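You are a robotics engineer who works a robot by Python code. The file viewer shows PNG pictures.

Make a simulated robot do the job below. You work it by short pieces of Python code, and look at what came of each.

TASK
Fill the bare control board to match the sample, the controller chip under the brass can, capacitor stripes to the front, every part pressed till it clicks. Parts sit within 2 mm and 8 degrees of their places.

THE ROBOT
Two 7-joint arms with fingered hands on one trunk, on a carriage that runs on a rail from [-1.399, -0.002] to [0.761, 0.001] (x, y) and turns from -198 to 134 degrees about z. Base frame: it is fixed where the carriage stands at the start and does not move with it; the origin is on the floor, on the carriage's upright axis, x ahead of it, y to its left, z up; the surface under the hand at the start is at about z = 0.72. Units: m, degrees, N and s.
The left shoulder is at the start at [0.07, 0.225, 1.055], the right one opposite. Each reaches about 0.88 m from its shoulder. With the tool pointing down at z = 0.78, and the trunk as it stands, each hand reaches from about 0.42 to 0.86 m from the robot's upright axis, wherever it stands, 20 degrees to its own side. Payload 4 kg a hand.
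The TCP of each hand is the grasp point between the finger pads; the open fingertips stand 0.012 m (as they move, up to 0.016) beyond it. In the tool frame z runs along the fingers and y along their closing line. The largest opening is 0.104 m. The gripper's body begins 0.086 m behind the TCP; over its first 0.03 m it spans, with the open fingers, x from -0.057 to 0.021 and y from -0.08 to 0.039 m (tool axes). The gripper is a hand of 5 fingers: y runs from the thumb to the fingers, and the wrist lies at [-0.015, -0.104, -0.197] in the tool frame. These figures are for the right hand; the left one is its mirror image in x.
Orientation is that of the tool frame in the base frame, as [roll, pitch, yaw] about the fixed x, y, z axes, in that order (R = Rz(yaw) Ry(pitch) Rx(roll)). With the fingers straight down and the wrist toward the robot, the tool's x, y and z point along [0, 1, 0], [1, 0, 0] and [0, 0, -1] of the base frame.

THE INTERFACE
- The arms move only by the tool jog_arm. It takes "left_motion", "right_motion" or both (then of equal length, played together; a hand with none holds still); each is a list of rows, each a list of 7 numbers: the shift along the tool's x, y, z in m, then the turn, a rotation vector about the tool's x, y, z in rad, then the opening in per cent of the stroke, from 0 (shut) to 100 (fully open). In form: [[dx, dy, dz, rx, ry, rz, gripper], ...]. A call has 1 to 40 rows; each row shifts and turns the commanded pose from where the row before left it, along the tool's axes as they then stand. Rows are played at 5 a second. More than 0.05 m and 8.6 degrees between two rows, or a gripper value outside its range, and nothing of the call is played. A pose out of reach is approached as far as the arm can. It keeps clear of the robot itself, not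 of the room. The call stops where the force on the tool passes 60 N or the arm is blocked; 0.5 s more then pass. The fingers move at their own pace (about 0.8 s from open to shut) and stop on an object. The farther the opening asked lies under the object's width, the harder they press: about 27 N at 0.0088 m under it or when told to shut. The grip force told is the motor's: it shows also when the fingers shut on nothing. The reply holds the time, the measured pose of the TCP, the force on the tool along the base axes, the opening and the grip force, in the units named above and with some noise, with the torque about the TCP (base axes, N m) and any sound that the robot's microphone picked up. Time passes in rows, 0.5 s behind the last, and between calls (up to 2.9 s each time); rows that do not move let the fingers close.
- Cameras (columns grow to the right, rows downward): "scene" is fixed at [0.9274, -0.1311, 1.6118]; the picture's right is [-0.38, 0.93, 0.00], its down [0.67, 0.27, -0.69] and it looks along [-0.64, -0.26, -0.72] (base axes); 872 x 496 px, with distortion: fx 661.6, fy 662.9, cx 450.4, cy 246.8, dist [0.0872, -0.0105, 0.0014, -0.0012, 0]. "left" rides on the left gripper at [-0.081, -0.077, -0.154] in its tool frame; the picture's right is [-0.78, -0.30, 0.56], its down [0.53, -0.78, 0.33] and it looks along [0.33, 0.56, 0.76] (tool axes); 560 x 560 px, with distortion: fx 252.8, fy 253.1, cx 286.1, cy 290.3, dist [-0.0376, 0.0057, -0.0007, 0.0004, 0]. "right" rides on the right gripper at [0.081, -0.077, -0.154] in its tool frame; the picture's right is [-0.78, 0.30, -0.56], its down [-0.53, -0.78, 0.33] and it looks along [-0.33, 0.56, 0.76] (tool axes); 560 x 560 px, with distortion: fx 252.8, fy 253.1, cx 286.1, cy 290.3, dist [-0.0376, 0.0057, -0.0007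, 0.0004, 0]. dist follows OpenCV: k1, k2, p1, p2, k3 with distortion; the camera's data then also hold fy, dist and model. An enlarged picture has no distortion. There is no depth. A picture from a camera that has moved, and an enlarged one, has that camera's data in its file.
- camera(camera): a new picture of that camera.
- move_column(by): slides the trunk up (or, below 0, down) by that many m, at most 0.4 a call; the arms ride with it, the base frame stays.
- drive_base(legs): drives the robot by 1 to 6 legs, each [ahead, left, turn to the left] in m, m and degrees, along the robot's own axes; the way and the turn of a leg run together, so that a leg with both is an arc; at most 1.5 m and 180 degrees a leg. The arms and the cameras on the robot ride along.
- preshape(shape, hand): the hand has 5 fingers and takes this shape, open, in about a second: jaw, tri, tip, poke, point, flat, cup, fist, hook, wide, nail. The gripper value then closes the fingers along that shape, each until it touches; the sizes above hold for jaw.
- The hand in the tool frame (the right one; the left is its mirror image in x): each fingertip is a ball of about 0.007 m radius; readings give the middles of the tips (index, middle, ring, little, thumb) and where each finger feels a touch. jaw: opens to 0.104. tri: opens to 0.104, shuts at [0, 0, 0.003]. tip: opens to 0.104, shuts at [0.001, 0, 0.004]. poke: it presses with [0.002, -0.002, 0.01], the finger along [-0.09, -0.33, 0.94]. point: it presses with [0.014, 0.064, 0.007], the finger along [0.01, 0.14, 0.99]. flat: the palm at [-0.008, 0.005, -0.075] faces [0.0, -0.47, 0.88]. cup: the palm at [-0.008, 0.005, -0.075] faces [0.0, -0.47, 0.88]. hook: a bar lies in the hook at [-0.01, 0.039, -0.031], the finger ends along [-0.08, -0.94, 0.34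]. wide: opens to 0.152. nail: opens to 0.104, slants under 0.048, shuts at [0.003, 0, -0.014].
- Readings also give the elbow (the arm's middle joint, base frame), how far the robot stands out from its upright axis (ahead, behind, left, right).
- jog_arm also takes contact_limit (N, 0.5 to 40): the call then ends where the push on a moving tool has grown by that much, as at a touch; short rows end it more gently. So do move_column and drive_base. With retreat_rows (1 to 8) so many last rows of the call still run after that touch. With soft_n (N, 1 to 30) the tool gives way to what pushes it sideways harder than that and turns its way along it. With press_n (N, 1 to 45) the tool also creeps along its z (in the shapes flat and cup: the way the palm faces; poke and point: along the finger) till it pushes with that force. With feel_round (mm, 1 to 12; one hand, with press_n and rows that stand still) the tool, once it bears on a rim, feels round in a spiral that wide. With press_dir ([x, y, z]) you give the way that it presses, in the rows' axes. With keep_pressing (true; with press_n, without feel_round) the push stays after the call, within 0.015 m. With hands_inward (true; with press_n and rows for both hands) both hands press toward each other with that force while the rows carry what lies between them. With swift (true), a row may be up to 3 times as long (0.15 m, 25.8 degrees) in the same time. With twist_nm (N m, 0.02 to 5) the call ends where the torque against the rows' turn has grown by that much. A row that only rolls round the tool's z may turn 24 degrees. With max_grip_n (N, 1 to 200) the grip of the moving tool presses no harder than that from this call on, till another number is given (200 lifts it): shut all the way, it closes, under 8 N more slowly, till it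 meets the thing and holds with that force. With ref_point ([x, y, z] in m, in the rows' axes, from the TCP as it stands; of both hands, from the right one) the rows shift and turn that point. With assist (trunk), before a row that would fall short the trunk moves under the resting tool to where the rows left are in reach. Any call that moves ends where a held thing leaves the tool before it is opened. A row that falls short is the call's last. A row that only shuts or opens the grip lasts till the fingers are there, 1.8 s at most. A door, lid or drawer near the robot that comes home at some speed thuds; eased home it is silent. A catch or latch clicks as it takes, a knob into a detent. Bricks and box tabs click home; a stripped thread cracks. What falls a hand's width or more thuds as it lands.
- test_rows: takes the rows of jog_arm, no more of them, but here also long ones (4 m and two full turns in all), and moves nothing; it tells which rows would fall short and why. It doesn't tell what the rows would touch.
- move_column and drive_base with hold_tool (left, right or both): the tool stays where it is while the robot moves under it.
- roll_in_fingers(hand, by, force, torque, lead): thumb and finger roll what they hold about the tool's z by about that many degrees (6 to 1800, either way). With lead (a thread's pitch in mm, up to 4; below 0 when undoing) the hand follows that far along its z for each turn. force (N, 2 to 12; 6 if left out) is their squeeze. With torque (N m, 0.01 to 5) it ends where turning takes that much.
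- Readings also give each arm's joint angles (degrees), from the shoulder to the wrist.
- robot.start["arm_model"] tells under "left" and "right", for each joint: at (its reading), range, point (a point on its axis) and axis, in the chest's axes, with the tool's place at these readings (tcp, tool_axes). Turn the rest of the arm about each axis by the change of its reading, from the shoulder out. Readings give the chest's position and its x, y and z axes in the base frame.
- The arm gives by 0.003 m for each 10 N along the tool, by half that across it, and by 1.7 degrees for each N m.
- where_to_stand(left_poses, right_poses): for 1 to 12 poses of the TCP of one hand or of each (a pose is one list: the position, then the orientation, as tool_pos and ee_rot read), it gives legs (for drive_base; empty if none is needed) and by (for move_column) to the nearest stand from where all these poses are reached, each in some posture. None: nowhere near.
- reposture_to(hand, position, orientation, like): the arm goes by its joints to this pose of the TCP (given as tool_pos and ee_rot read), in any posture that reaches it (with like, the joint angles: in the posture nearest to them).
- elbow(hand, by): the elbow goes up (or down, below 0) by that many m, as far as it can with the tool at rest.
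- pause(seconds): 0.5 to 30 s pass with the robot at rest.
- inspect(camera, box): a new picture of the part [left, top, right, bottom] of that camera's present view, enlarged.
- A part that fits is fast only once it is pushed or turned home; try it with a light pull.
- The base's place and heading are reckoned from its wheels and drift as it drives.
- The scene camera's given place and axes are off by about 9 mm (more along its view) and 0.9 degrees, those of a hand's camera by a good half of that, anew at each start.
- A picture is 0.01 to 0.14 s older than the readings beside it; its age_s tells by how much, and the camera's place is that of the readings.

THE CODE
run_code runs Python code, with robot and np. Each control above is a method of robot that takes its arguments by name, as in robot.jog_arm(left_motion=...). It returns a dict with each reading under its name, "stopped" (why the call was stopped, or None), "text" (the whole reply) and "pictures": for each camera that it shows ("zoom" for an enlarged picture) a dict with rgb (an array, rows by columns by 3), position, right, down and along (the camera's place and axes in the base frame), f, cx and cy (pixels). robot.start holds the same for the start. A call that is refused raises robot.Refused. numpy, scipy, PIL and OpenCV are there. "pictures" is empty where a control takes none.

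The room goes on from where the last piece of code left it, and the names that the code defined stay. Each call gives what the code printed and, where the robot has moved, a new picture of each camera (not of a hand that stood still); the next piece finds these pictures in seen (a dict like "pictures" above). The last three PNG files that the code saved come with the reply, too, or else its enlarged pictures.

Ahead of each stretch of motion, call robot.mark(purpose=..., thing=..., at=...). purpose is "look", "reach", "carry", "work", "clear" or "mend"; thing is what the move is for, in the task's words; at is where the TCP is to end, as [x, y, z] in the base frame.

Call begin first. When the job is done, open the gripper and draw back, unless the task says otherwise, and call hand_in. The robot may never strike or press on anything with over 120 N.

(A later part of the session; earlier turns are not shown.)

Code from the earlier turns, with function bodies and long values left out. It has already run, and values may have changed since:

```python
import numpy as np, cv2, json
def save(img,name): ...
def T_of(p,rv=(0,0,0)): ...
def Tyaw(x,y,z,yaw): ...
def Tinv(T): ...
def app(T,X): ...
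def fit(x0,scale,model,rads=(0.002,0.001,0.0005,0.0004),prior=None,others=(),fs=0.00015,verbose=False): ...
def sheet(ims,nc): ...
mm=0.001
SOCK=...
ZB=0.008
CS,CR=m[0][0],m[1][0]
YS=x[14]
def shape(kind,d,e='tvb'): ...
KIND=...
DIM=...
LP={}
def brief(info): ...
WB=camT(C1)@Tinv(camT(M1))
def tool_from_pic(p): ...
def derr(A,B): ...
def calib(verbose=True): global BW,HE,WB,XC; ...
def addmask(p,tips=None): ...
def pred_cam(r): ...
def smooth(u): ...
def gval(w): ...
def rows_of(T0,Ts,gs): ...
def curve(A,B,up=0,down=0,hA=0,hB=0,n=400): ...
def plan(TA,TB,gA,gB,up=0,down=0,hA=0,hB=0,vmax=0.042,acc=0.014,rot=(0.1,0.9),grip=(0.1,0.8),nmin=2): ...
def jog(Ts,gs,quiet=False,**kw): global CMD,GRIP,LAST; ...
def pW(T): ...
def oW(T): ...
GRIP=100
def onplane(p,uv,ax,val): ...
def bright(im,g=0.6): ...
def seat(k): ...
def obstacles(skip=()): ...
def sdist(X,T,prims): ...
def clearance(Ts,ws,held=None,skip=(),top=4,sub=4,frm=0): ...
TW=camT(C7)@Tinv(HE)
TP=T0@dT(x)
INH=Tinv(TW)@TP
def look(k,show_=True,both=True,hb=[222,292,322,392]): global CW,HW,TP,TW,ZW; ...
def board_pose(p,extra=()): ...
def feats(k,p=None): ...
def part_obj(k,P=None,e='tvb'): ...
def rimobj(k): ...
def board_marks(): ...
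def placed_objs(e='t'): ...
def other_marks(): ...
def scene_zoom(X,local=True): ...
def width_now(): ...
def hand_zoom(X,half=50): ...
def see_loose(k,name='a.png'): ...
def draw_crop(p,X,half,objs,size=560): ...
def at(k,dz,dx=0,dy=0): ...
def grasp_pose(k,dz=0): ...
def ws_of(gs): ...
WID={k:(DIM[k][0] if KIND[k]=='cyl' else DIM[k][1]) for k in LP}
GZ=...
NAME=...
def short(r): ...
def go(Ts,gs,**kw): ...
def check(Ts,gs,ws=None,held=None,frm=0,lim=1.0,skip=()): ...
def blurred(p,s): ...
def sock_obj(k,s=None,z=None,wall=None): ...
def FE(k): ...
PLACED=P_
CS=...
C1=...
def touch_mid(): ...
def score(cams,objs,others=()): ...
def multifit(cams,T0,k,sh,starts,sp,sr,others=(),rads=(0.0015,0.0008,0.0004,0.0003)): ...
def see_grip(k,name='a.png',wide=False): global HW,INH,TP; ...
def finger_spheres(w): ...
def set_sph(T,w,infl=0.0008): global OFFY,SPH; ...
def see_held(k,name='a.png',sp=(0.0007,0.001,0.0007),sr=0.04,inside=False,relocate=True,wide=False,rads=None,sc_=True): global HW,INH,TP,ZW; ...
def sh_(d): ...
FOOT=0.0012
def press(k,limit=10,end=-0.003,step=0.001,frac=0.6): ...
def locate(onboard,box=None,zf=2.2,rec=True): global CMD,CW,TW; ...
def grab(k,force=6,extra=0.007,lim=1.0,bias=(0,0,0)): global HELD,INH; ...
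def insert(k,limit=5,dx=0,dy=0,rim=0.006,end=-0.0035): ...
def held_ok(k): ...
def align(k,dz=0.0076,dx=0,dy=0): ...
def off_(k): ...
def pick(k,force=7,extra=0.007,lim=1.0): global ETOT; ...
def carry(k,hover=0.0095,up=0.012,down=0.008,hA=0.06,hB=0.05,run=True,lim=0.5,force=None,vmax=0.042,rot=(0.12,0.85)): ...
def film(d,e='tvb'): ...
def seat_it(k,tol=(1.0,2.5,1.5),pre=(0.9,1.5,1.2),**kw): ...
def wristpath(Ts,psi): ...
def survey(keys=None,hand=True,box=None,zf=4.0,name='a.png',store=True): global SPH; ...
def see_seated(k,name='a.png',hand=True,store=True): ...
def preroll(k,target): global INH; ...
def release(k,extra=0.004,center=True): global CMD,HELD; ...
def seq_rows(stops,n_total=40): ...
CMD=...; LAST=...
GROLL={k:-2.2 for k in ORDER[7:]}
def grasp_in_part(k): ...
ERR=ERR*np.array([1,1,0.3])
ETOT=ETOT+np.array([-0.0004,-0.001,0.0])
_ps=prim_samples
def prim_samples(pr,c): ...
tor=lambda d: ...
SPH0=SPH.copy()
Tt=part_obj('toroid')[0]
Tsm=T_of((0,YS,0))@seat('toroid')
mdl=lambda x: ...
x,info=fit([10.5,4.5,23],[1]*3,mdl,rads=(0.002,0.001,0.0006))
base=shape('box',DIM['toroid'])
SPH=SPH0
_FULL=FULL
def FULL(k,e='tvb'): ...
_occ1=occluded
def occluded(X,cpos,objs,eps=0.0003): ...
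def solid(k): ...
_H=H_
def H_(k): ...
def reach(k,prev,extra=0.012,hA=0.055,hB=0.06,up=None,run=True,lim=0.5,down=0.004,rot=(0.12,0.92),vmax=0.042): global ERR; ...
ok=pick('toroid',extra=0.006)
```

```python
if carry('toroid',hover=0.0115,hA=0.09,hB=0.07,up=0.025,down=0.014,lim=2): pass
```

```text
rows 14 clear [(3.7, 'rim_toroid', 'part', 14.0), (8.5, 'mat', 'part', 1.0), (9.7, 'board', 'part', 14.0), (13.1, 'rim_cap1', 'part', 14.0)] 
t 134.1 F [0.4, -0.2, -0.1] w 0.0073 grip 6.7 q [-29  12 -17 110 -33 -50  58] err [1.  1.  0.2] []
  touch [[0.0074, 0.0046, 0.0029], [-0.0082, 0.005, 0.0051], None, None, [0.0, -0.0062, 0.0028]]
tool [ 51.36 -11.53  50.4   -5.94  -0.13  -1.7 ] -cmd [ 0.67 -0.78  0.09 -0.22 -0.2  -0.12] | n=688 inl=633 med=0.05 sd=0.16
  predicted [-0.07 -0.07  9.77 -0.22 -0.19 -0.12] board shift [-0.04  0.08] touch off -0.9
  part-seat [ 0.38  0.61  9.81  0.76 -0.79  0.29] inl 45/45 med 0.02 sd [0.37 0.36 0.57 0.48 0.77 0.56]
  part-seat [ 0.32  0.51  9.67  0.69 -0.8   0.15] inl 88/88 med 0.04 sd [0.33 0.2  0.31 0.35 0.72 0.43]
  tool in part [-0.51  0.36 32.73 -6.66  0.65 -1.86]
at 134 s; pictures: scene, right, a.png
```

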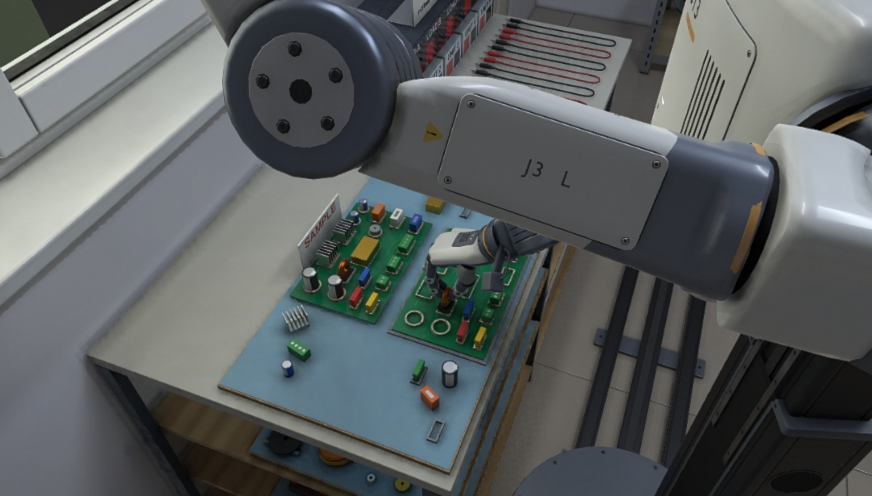

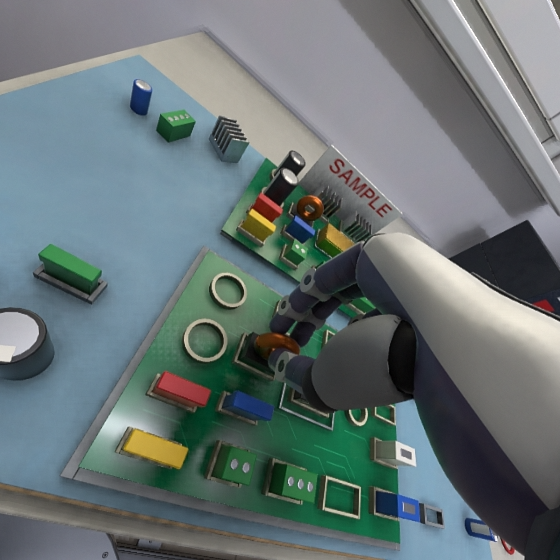

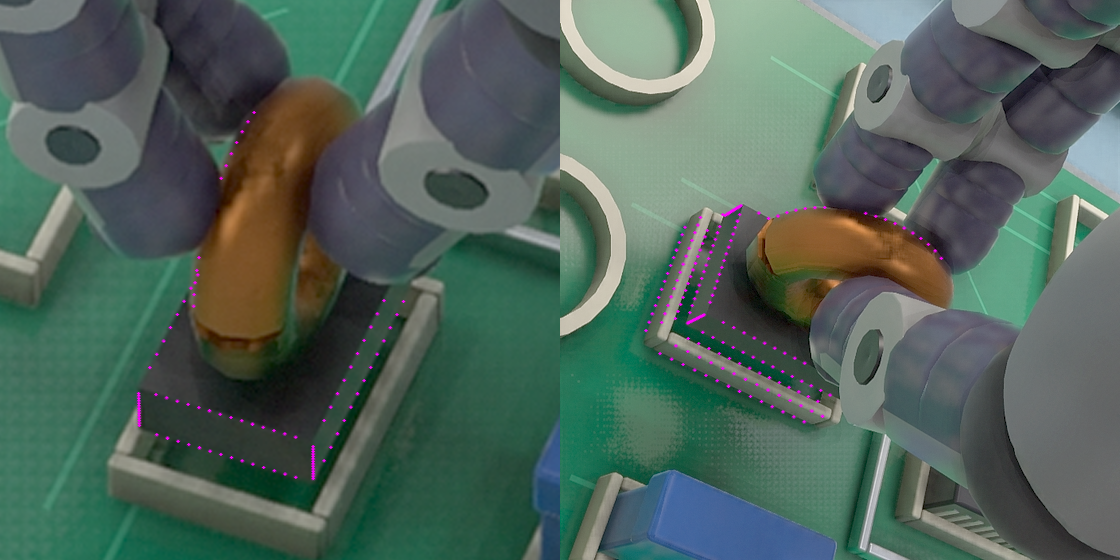

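```python
r=seat_it('toroid')
```

```text
t 135.9 F [-0.5, 0.5, 4.7] w 0.0074 grip 7.1 q [-28  11 -17 108 -36 -49  59] err [-0.4 -0.7  1.8] ['heard: snap']
  touch [[0.0081, 0.005, 0.0041], [-0.0079, 0.0047, 0.0035], None, None, [0.0005, -0.006, 0.0036]]
  torque [-0.01, 0.0, 0.0]
tool [ 51.22 -11.97  40.    -6.54   0.96  -1.67] -cmd [-0.27 -0.33  1.77  0.12  0.31  0.19] | n=672 inl=638 med=0.05 sd=0.15
  predicted [-0.46 -0.26 -0.74  0.13  0.31  0.2 ] board shift [-0.03  0.03] touch off -0.7
  part-seat [-0.42 -0.61 -0.5   0.03  0.34 -0.37] inl 23/25 med 0.03 sd [0.35 0.39 0.58 0.71 1.   0.97]
  part-seat [-0.32 -0.28 -0.38  0.51  0.2  -0.84] inl 49/55 med 0.04 sd [0.32 0.25 0.41 0.48 0.85 0.8 ]
  tool in part [-0.58  0.59 32.37 -7.05  0.76 -0.83]
at 136 s; pictures: scene, right, a.png
```

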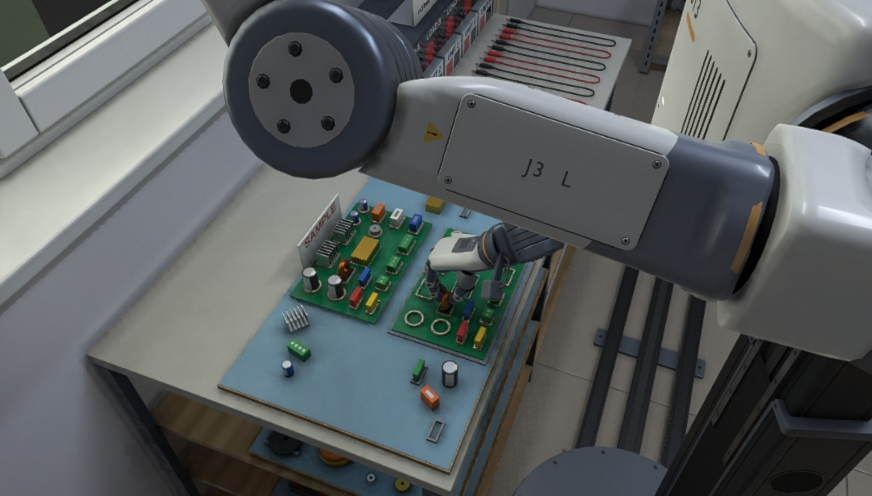

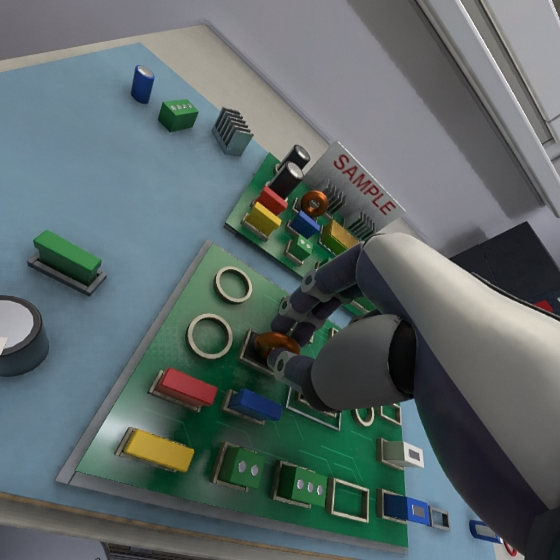

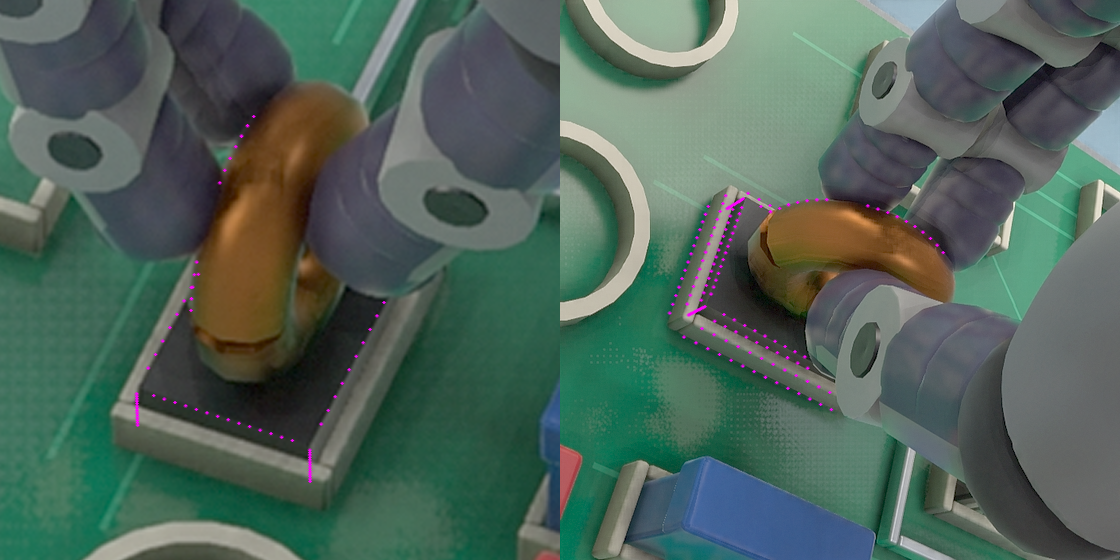

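```python
WID['toroid']=11;GZ['can']=14.5;WID['can']=30
release('toroid',extra=0.006);reach('can','toroid',hA=0.05,hB=0.08,up=0.018)
```

```text
t 136.6 F [-0.1, -0.6, -0.7] w 0.0132 grip 0.1 q [-28  11 -17 108 -36 -49  59] err [-0.4  0.8 -2.9] []
  opened to 18.2 shift [ 0.  0. -0.]
rows 12 clear [(10.4, 'can', 'thumb', 12.0), (10.8, 'bluefilm', 'thumb', 0.0), (14.9, 'rim_toroid', 'thumb', 0.0), (20.7, 'board', 'thumb', 0.0)] 
  after lift [(10.4, 'can', 'thumb', 10.0), (15.1, 'toroid', 'thumb', 0.0)]
t 139.4 F [-0.2, -0.5, 1.0] w 0.0405 grip 0.1 q [-26  44  -4  92  11 -29  46] err [-1.6  0.5 -2.4] []
tool [-185.68 -123.98   35.4    -2.42    0.09    0.5 ] -cmd [-0.43  1.08 -0.74 -0.22  0.09 -0.23] | n=490 inl=426 med=0.07 sd=0.20
can [-185.37 -125.13   -0.06    0.11] moved [-0.13  0.05  0.   -0.62] inl 41/49
  seated toroid [-0.   -0.03  0.14  0.31  0.01 -1.7 ] inl 38/39 med 0.03 board [0.04 0.09]
at 139 s; pictures: scene, right, a.png, b.png
```

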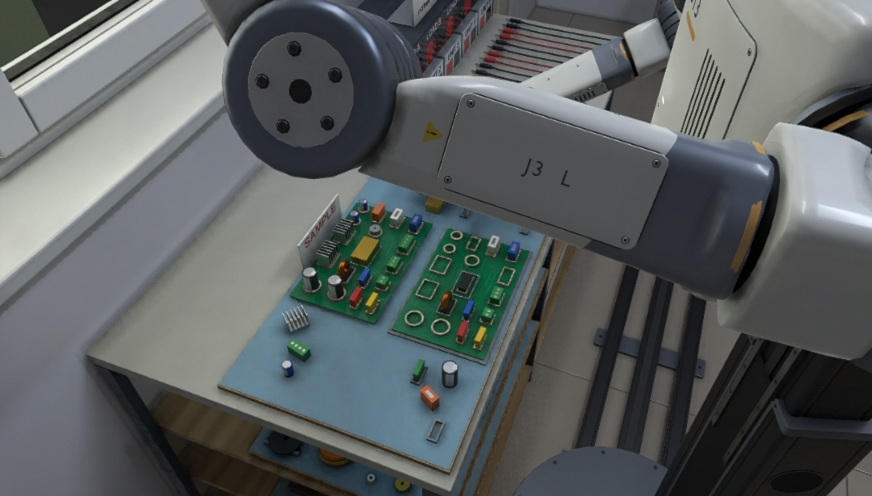

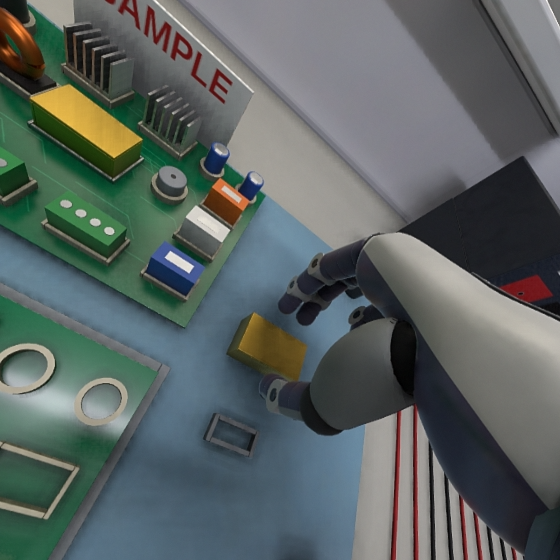

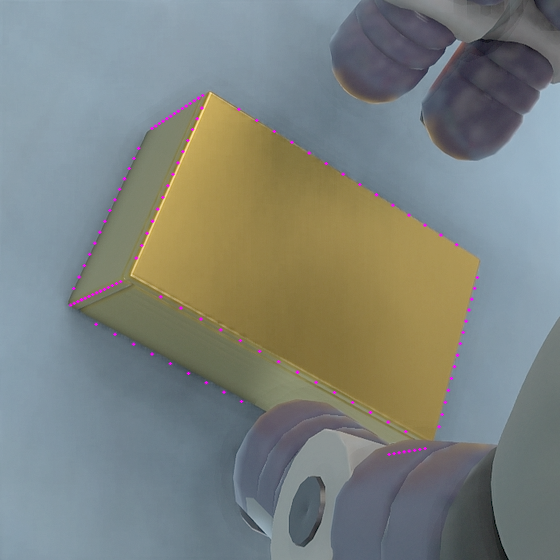

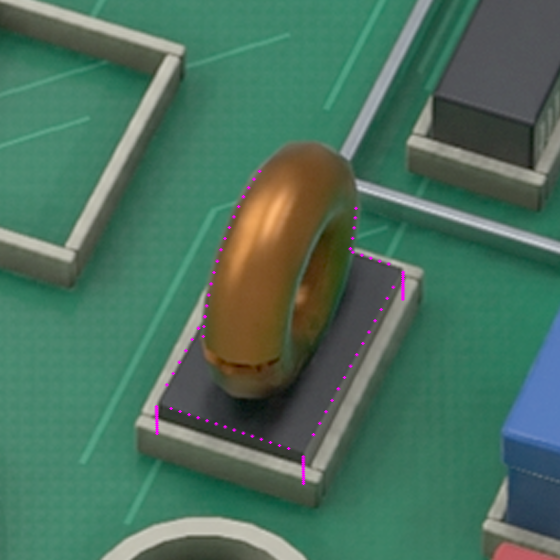

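```python
k='can';h=hand_zoom(app(part_obj(k)[0],[0,0,0.01]),62)
cs=lambda d:[dict(k='box',L=d[0]*mm,W=d[1]*mm,z0=0,z1=d[2]*mm,n=10)]
mdl=lambda x:[(c,[(Tyaw(x[3+3*i]*mm,x[4+3*i]*mm,0,x[5+3*i]),cs(x))]) for i,c in enumerate((h,CS,CR,C1))]
P=LP[k][[0,1,3]];x,info=fit(np.r_[52,30,21,P,P,P,P],[1]*15,mdl,rads=(0.0008,0.0005,0.0003),prior=lambda x:(x[3:]-np.tile(P,4))/0.5);print(x,brief(info))
m=mdl(x);save(sheet([draw_crop(c,o[0][0][:3,3]+[0,0,0.01],0.036,o) for c,o in m[:2]],2),'a.png')
```

```text
[  51.6315   29.5292   20.8477 -185.2399 -125.3852    0.1158 -185.206  -125.1472    0.0105 -185.1881 -125.1593   -0.1453 -185.2449 -125.0755    0.1766] n=285/312 inl=285 med=0.035 sd=[102.69  85.68 178.35  90.62  94.67 265.95 147.8   70.97 204.83  53.95  58.64 165.47  96.81 113.68 329.12]
at 139 s; pictures: a.png
```

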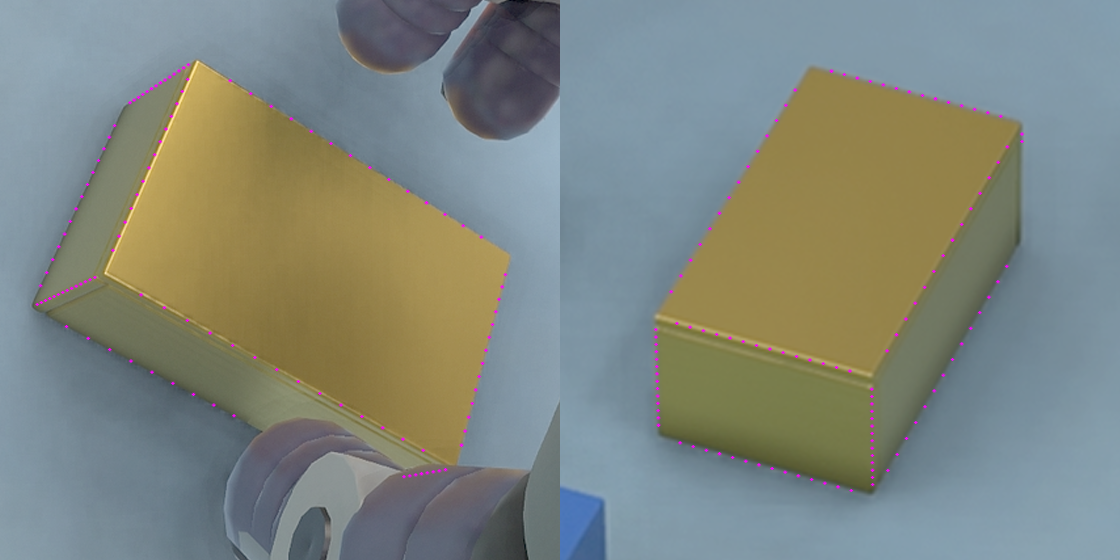

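```python
DIM['can']=[51.6,29.55,20.85];WID['can']=29.6;LP['can'][[0,1,3]]=x[3:6];GROLL['can']=-1.3
SAMPLE=[(Tyaw(SOCK[k][0]*mm,SOCK[k][1]*mm+YS,ZB,0),FULL(k,'t')) for k in SOCK if k not in('chip','toroid')]
def carry(k,hover=0.0095,up=0.012,down=0.008,hA=0.06,hB=0.05,run=True,lim=0.5,force=None,vmax=0.042,rot=(0.12,0.85),skip=()):
    B=T_of(ETOT*0.9+np.array([0,0,-0.0001]))
    Ts,gs=plan(CMD,B@at(k,hover+0.001),0,0,up=up,down=down,hA=hA,hB=hB,rot=rot,vmax=vmax)
    Ts.append(B@at(k,hover));gs.append(0)
    ok=check(Ts,gs,ws=[WID[k]*mm]*(len(Ts)+1),held=(k,INH),frm=1,lim=lim,skip=skip)
    if ok and run:
        robot.mark(purpose='carry',thing=NAME[k],at=[float(v) for v in at(k,0)[:3,3]]);go(Ts,gs,**({'max_grip_n':force} if force else {}))
        see_held(k);return True
    print('NOT RUN');return False
if pick('can'):
    carry('can',hover=0.0165,hA=0.08,hB=0.06,up=0.02,down=0.012,force=10,lim=1.0)
```

```text
rows 4 clear [(7.7, 'mat', 'thumb', 4.0), (19.7, 'table', 'thumb', 4.0), (45.9, 'sboard', 'index', 4.0), (47.7, 'board', 'thumb', 4.0)] 
t 141.4 F [0.3, 0.2, -0.6] w 0.0271 grip 6.9 q [-24  44  -6  88  12 -28  45] err [ 1.1 -0.6 -1.8] []
  touch [[0.0091, 0.0147, 0.0042], [-0.008, 0.0152, 0.0042], None, None, [-0.0001, -0.0144, 0.0031]]
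tool [-184.91 -124.99   16.88   -1.2    -0.18    0.47] -cmd [ 0.66  0.   -0.94  0.1  -0.18  0.35] | n=396 inl=354 med=0.05 sd=0.19
  part moved [ 0.32  0.74 -0.2  -0.53 -0.51  0.41] inl 37/41 med 0.02 tool in part [ 0.16 -0.5  17.13 -0.68  0.33 -0.06]
rows 12 clear [(0.9, 'chip', 'part', 12.0), (6.9, 'mat', 'index', 0.0), (9.9, 'rim_chip', 'part', 12.0), (10.9, 'rim_can', 'part', 12.0)] 
NOT RUN
at 141 s; pictures: scene, right, b.png
```

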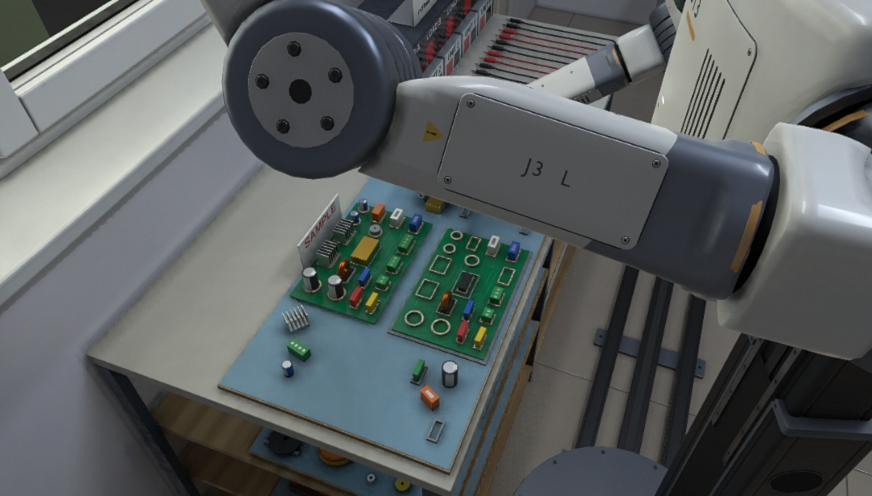

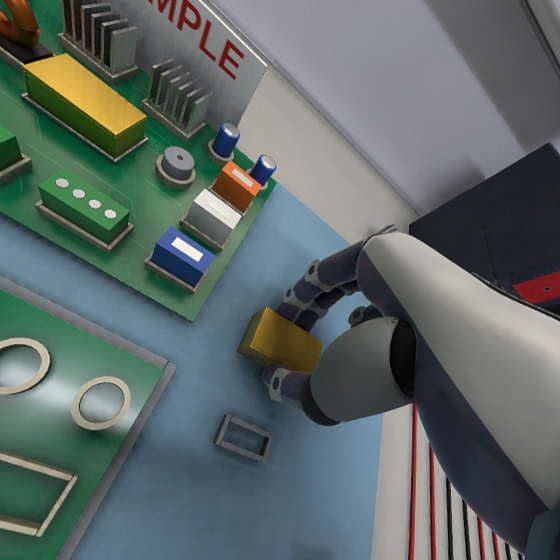

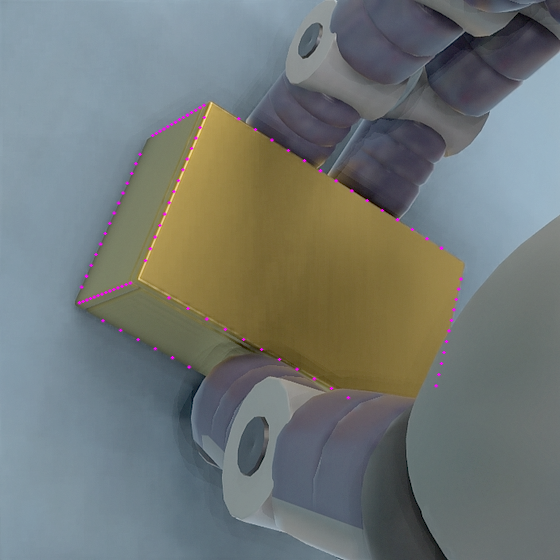

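```python
carry('can',hover=0.0095,hA=0.08,hB=0.06,up=0.02,down=0.022,force=10,lim=1.0,skip=('chip',))
```

```text
rows 12 clear [(3.9, 'rim_can', 'part', 12.0), (4.8, 'rim_chip', 'part', 12.0), (6.9, 'mat', 'index', 0.0), (7.9, 'board', 'part', 12.0)] 
t 144.1 F [-0.4, 0.3, -0.1] w 0.024 grip 9.4 q [-31  22 -15 110 -22 -49  56] err [0.4 0.7 0.9] []
  touch [[0.0077, 0.0154, 0.0037], [-0.0095, 0.0137, 0.0035], None, None, [-0.0007, -0.0154, 0.0034]]
tool [-4.68  0.35 33.5  -0.74  0.37  0.01] -cmd [-0.04 -0.12  0.48 -0.06  0.04  0.07] | n=675 inl=644 med=0.06 sd=0.16
  predicted [ 0.15  0.83  8.37 -0.06  0.04  0.07] board shift [0.04 0.15] touch off 0.1
  part-seat [-0.51  0.8   8.6   0.48  1.57 -0.05] inl 36/42 med 0.02 sd [0.2  0.3  0.53 0.95 0.72 0.48]
  part-seat [-0.64  0.79  8.29  1.43  1.84 -0.25] inl 81/92 med 0.04 sd [0.15 0.12 0.23 0.61 0.45 0.3 ]
  tool in part [ 0.41 -0.01 17.25 -2.18 -1.46  0.3 ]
at 144 s; pictures: scene, right, a.png
```

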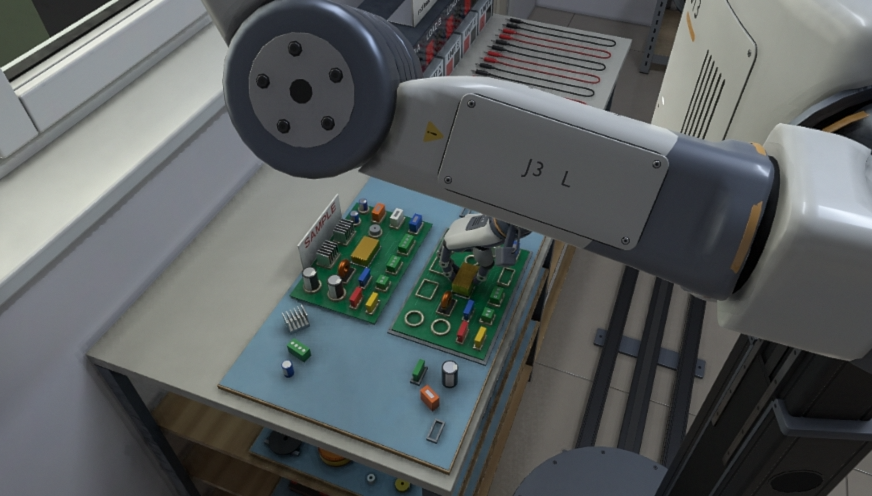

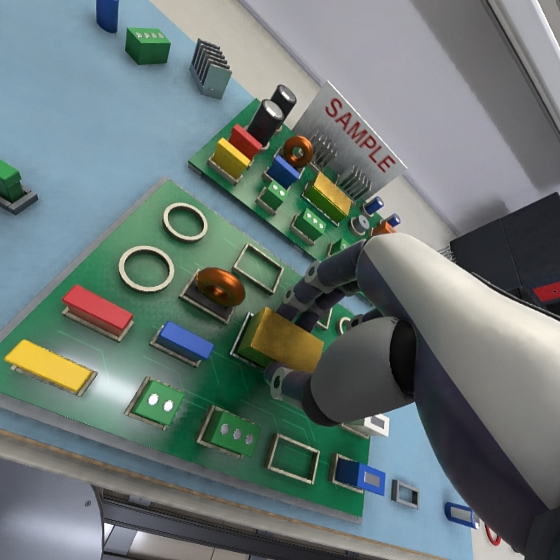

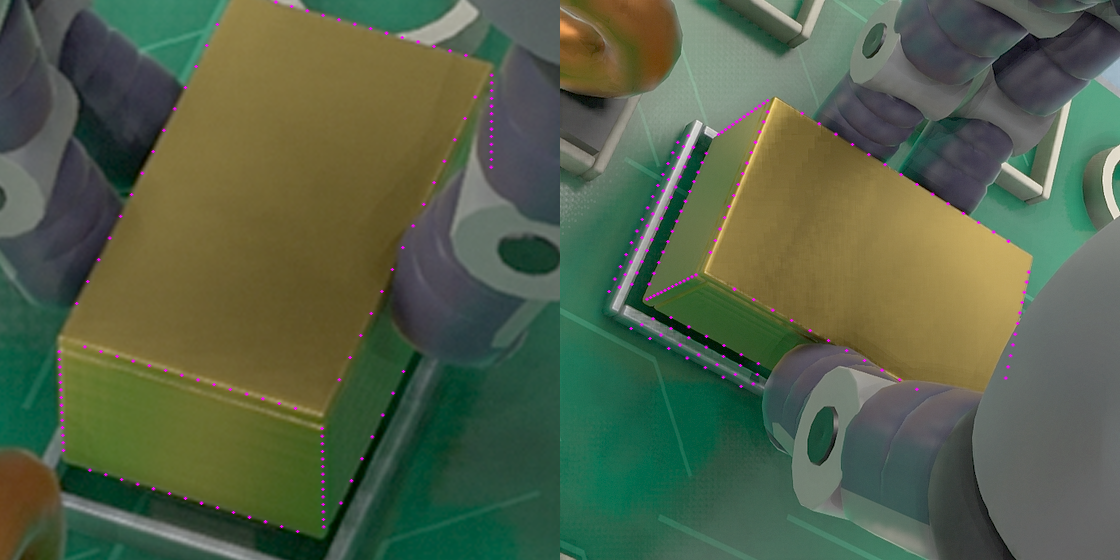

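```python
align('can',dz=0.0058);o=off_('can');print(o)
if o[0]<0.9 and o[1]<1.5 and o[2]<1: r=insert('can',rim=0.004)
```

```text
t 145.1 F [0.1, 0.2, -0.5] w 0.024 grip 10.3 q [-32  22 -14 110 -23 -45  58] err [ 1.6 -0.1 -0.4] []
  touch [[0.0075, 0.0147, 0.0041], [-0.0093, 0.0143, 0.0042], None, None, [0.0002, -0.0151, 0.003]]
tool [-4.64  0.05 31.07 -2.12 -1.35  0.04] -cmd [-0.05  0.06  0.02  0.06  0.11 -0.26] | n=687 inl=634 med=0.06 sd=0.15
  predicted [-0.08  0.08  5.82  0.06  0.11 -0.26] board shift [0.04 0.14] touch off -0.2
  part-seat [-0.09  0.08  5.83 -0.05  0.09 -0.16] inl 36/42 med 0.03 sd [0.15 0.23 0.39 0.77 0.61 0.43]
  part-seat [-0.09  0.14  5.96  0.14  0.14 -0.25] inl 84/92 med 0.04 sd [0.13 0.1  0.2  0.52 0.41 0.24]
  tool in part [ 0.41 -0.05 17.11 -2.26 -1.49  0.29]
(np.float64(0.1664331697709324), np.float64(0.14), np.float64(0.25))
t 146.5 F [-0.1, -0.7, 0.9] w 0.0237 grip 9.8 q [-32  21 -14 109 -23 -45  58] err [0.5 0.2 5.4] ["stopped in row 5 (right hand): the force on the tool changed by as much as was asked; the commanded pose now lies on the row's line, as far along as the tool got"]
  touch [[0.0092, 0.0137, 0.0041], [-0.009, 0.0147, 0.0036], None, None, [-0.001, -0.0158, 0.0029]]
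  torque [-0.02, 0.02, 0.01]
tool [-4.21 -0.97 28.8  -2.22 -1.38  0.04] -cmd [ 0.38 -0.92  5.43  0.04  0.11 -0.25] | n=687 inl=634 med=0.05 sd=0.15
  predicted [ 0.35 -0.91  3.69  0.04  0.12 -0.24] board shift [0.11 0.15] touch off -0.6
  part-seat [ 0.05 -0.8   3.76 -0.46  0.19  1.81] inl 26/33 med 0.05 sd [0.24 0.37 0.6  1.06 0.78 0.6 ]
  part-seat [ 0.05 -0.7   3.9  -0.27  0.24  1.58] inl 60/72 med 0.05 sd [0.18 0.13 0.27 0.75 0.52 0.27]
  tool in part [ 0.65 -0.36 16.9  -1.95 -1.61 -1.54]
at 147 s; pictures: scene, right, a.png
```

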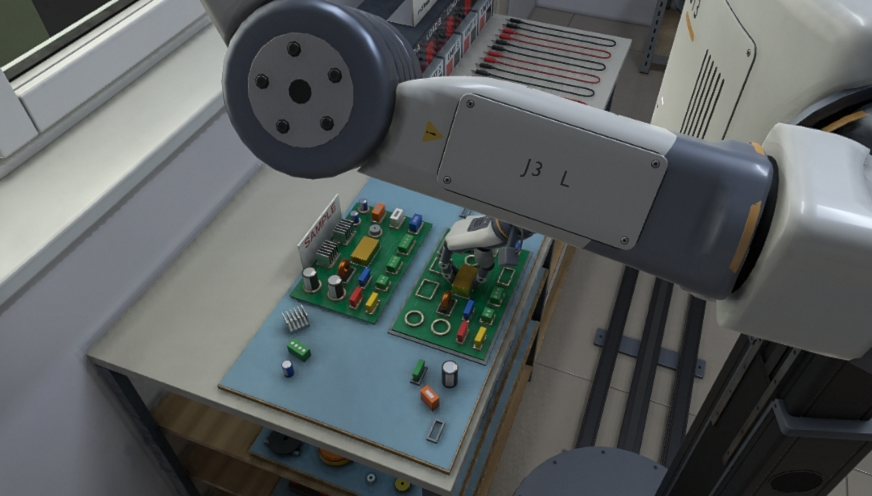

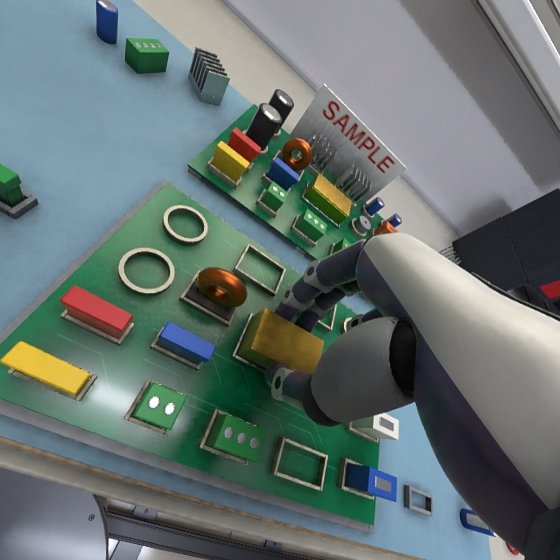

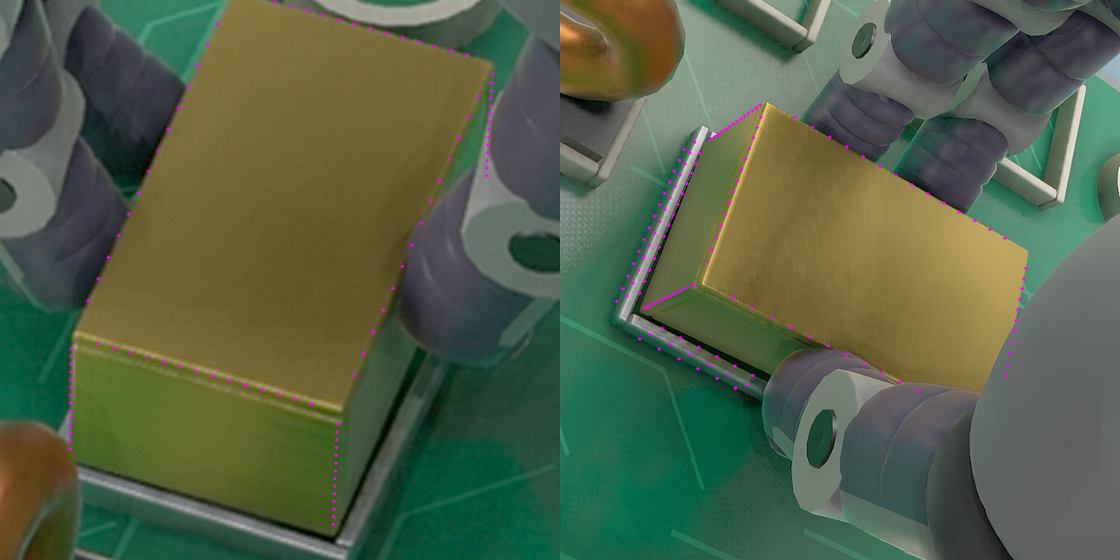

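```python
robot.mark(purpose='mend',thing='brass can',at=[float(v) for v in at('can',0)[:3,3]])
c0=CMD.copy();Ts=[T_of((0,0,0.0006))@c0,at('can',0.0049,0,0.0001),at('can',0.0046,0,0.0001)]
go(Ts,[0]*3,contact_limit=3);see_held('can',sp=(0.0005,0.0005,0.0005),sr=0.02,inside=True)
```

```text
t 147.5 F [-0.7, -0.3, -0.6] w 0.024 grip 9.8 q [-32  20 -13 109 -23 -45  59] err [-0.3  1.1 -0.9] []
  touch [[0.0078, 0.0137, 0.0038], [-0.0086, 0.0142, 0.0038], None, None, [0.0003, -0.0155, 0.0028]]
tool [-4.72  0.15 28.87 -2.06 -1.81 -0.98] -cmd [-0.37  0.41 -0.63 -0.11 -0.2   0.56] | n=681 inl=629 med=0.05 sd=0.15
  predicted [-0.32  0.48  3.97 -0.11 -0.19  0.56] board shift [0.07 0.18] touch off -0.3
  part-seat [ 0.16  0.36  3.93 -0.42 -1.05  0.09] inl 28/33 med 0.04 sd [0.2  0.26 0.41 0.86 0.69 0.54]
  part-seat [ 0.06  0.16  3.8  -0.8  -0.78 -0.38] inl 62/74 med 0.06 sd [0.17 0.13 0.25 0.64 0.48 0.28]
  tool in part [ 0.45 -0.25 17.07 -1.26 -1.02 -0.62]
at 147 s; pictures: scene, a.png
```

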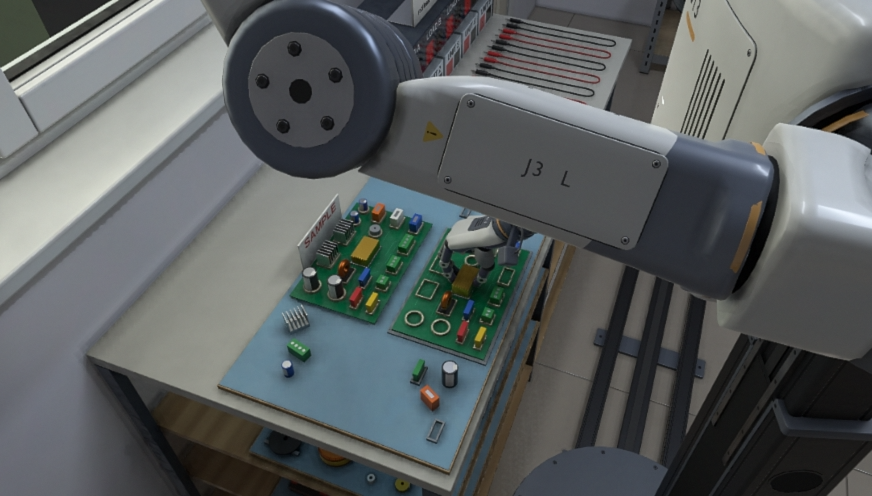

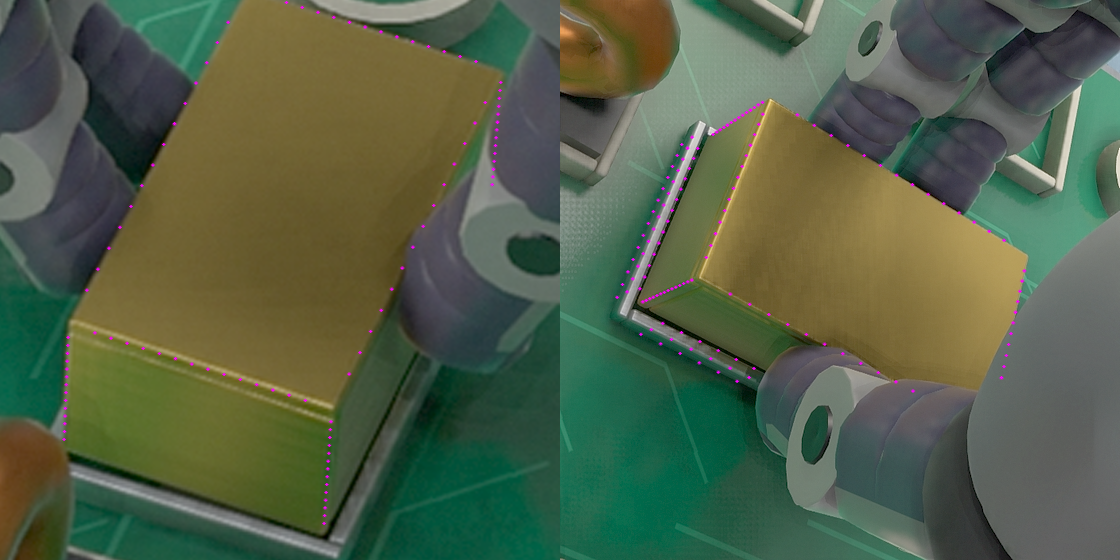

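```python
robot.mark(purpose='work',thing='brass can pressed into its frame',at=[float(v) for v in at('can',0)[:3,3]])
c0=CMD.copy();Ts=[T_of((0,0.0001,-z))@c0 for z in (0.001,0.0022,0.0036,0.005,0.0065,0.008)]
r=go(Ts,[0]*len(Ts),contact_limit=5);print(r['right_ft_torque']);o=see_held('can',sp=(0.0005,0.0005,0.0008),sr=0.02,inside=True)
```

```text
t 149.1 F [-0.7, 0.3, 2.4] w 0.0252 grip 9.9 q [-32  20 -13 109 -23 -45  59] err [ 0.6 -0.5  5.6] ["stopped in row 6 (right hand): the force on the tool changed by as much as was asked; the commanded pose now lies on the row's line, as far along as the tool got"]
  touch [[0.0074, 0.0137, 0.0045], [-0.0089, 0.0143, 0.004], None, None, [0.0004, -0.0155, 0.0027]]
[-0.01, -0.03, 0.02]
tool [-4.65 -0.21 26.87 -2.01 -1.86 -1.4 ] -cmd [ 0.07 -0.46  6.    0.05 -0.05 -0.42] | n=668 inl=620 med=0.05 sd=0.15
  predicted [ 0.14 -0.19  1.79 -0.75 -0.83 -0.79] board shift [0.23 0.19] touch off -0.5
  part-seat [ 0.42 -0.38  2.   -0.99 -2.01 -1.66] inl 26/33 med 0.04 sd [0.24 0.32 0.55 0.88 0.73 0.57]
  part-seat [ 0.57 -0.39  1.91 -0.78 -2.45 -1.18] inl 62/71 med 0.04 sd [0.2  0.13 0.28 0.65 0.49 0.27]
  tool in part [ 0.5  -0.06 16.96 -1.24  0.59 -0.21]
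at 149 s; pictures: scene, a.png
```

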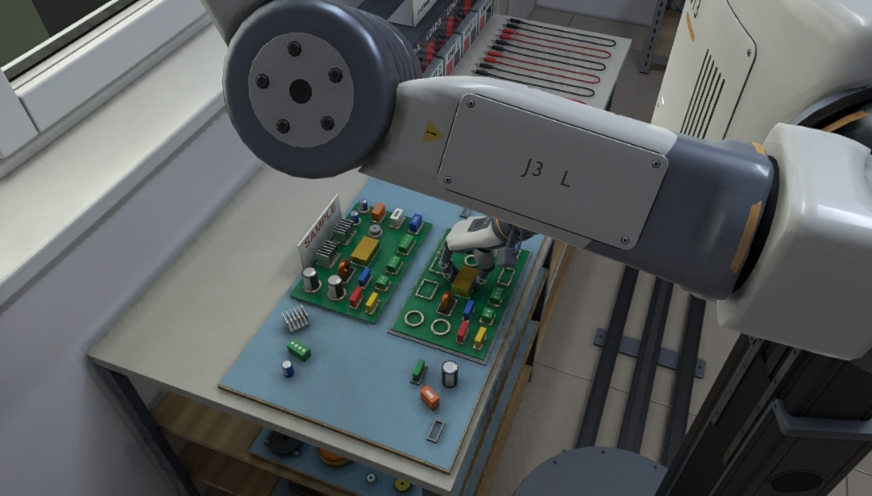

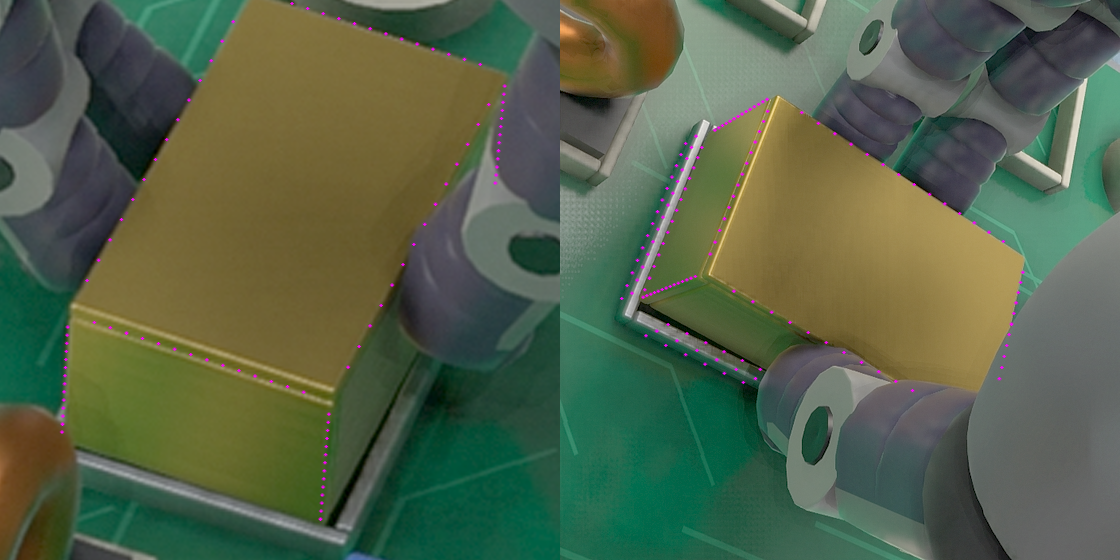

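```python
k='can';O=obstacles();oth=[O[j] for j in PLACED]+[O['rim_can']];sh=[dict(FULL(k,'tv')[0],n=10)]
sc,T,info=multifit([ZW,HW],TP,k,sh,[(0,0,0,0,np.radians(a),np.radians(b)) for a in(0,-1.5,-3) for b in(0,-1)],(0.001,0.001,0.001),0.06,oth,rads=(0.001,0.0006,0.0004,0.0003))
E=Tinv(seat(k))@T;print(oW(E),info['inl'],info['nvis'],info['med'])
for sx in(1,-1):
    for sy in(1,-1):print(sx,sy,np.round(app(E,[sx*0.0258,sy*0.01478,0])*1000,2),'frame inner',sx*26.6,sy*15.6)
save(sheet([draw_crop(ZW,T[:3,3]+[0.015,0,0.007],0.03,[(T,sh)]),draw_crop(HW,T[:3,3]+[0.015,0,0.007],0.03,[(T,sh)]),draw_crop(ZW,T[:3,3]+[0.025,0,0.003],0.022,[]),draw_crop(HW,T[:3,3]+[0.025,0,0.003],0.022,[])],2),'a.png')
```

```text
[ 0.73 -0.35  2.06 -0.65 -3.65 -1.07] 103 121 0.040679148940534614
1 1 [26.76 13.94  3.53] frame inner 26.6 15.6
1 -1 [ 26.18 -15.61   3.87] frame inner 26.6 -15.6
-1 1 [-24.73  14.91   0.24] frame inner -26.6 15.6
-1 -1 [-25.3  -14.64   0.58] frame inner -26.6 -15.6
at 149 s; pictures: a.png
```

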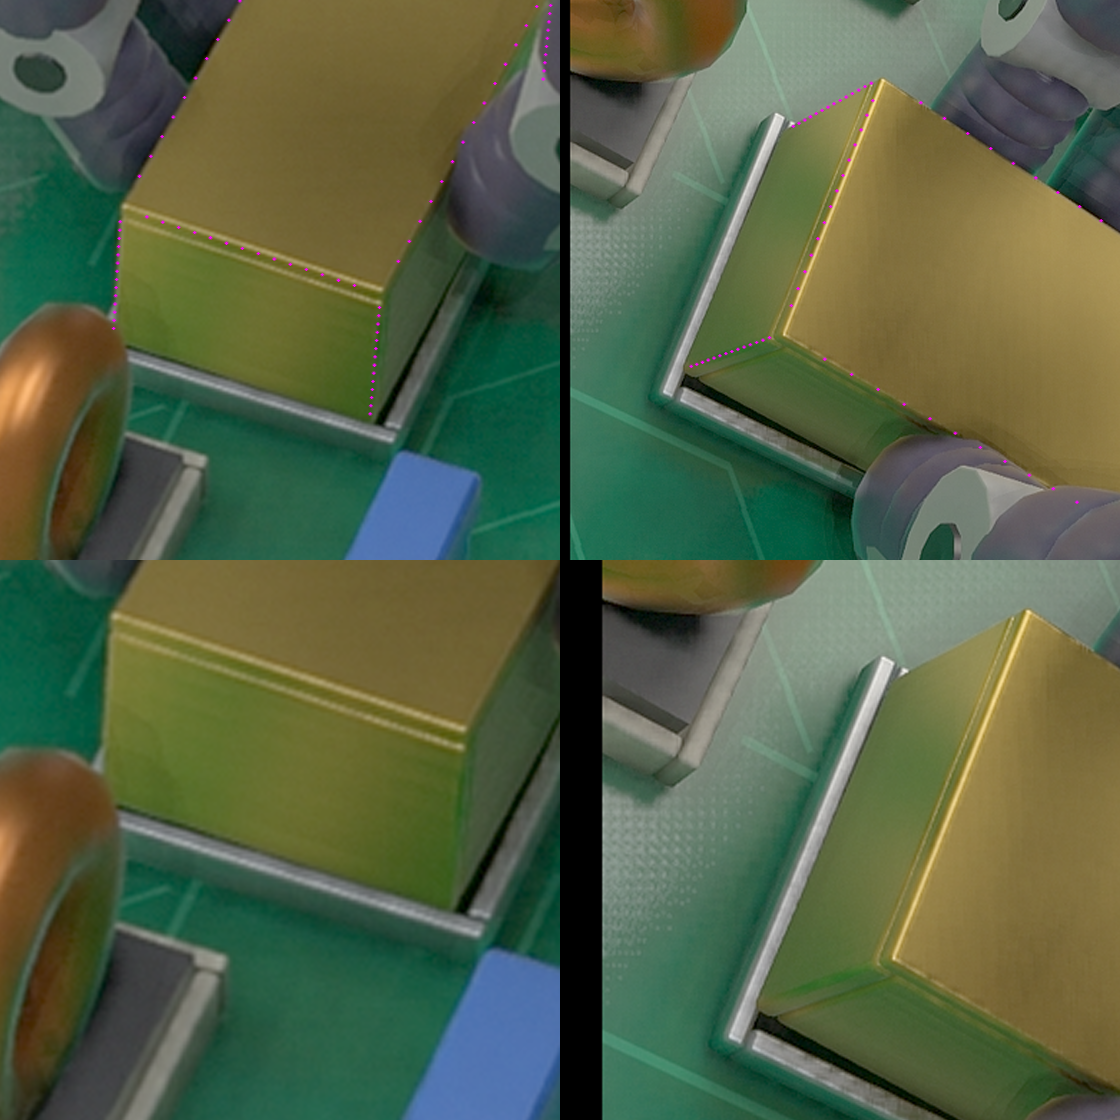

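```python
robot.mark(purpose='mend',thing='brass can',at=[float(v) for v in at('can',0)[:3,3]])
c0=CMD.copy();P0=T_of(c0[:3,3])
D=lambda dx,dy,dz,yaw,pit=0:T_of((dx*mm,dy*mm,dz*mm))@P0@T_of((0,0,0),(0,np.radians(pit),np.radians(yaw)))@Tinv(P0)@c0
Ts=[D(-0.3,0.3,0.8,0.6),D(-0.6,0.7,0.9,1.4,0.3),D(-0.6,0.7,0.0,1.4,0.6),D(-0.6,0.7,-1.2,1.4,0.9),D(-0.6,0.7,-2.4,1.4,1),D(-0.6,0.7,-3.6,1.4,1),D(-0.6,0.7,-4.8,1.4,1)]
r=go(Ts,[0]*len(Ts),contact_limit=5);print(r['right_ft_torque'])
def can_pose():
    global TP,INH,ZW,HW
    k='can';locate(True);ZW=scene_zoom(TW[:3,3]);HW=hand_zoom(app(seat(k),[0,0,0.01]),62)
    O=obstacles();oth=[O[j] for j in PLACED if j!='can']+[O['rim_can']];sh=[dict(FULL(k,'tv')[0],n=10)]
    sc,T,info=multifit([ZW,HW],seat(k),k,sh,[(0,0,z,0,np.radians(a),0) for z,a in((0,0),(0.001,-2),(0.002,-3.5),(0.002,3.5),(0.004,0))],(0.001,0.001,0.002),0.06,oth,rads=(0.001,0.0006,0.0004,0.0003))
    E=Tinv(seat(k))@T;print(oW(E),info['inl'],info['nvis'],info['med']);TP=T;INH=Tinv(TW)@T
    for sx in(1,-1):
        for sy in(1,-1):print(sx,sy,np.round(app(E,[sx*0.0258,sy*0.01478,0])*1000,2))
    save(sheet([draw_crop(ZW,T[:3,3]+[0.005,0,0.008],0.036,[(T,sh)]),draw_crop(HW,T[:3,3]+[0.005,0,0.008],0.036,[(T,sh)])],2),'a.png')
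can_pose()
```

```text
t 151.0 F [-0.6, -0.9, 2.0] w 0.0267 grip 9.4 q [-32  21 -14 109 -23 -45  58] err [1.1 0.4 4.3] ["stopped in row 7 (right hand): the force on the tool changed by as much as was asked; the commanded pose now lies on the row's line, as far along as the tool got"]
  touch [[0.0083, 0.0153, 0.0038], [-0.0083, 0.0156, 0.0043], None, None, [0.0004, -0.0153, 0.0031]]
[0.02, -0.02, -0.02]
tool [-4.86  0.16 26.26 -2.07 -0.63  0.1 ] -cmd [ 0.39 -0.33  4.19 -0.05  0.23  0.09] | n=692 inl=640 med=0.05 sd=0.15
[ 0.46  0.03  1.81 -0.21 -3.91  0.07] 106 121 0.03826081291231403
1 1 [26.18 14.84  3.52]
1 -1 [ 26.21 -14.72   3.62]
-1 1 [-25.3   14.78   0.  ]
-1 -1 [-25.27 -14.78   0.11]
at 151 s; pictures: scene, a.png
```

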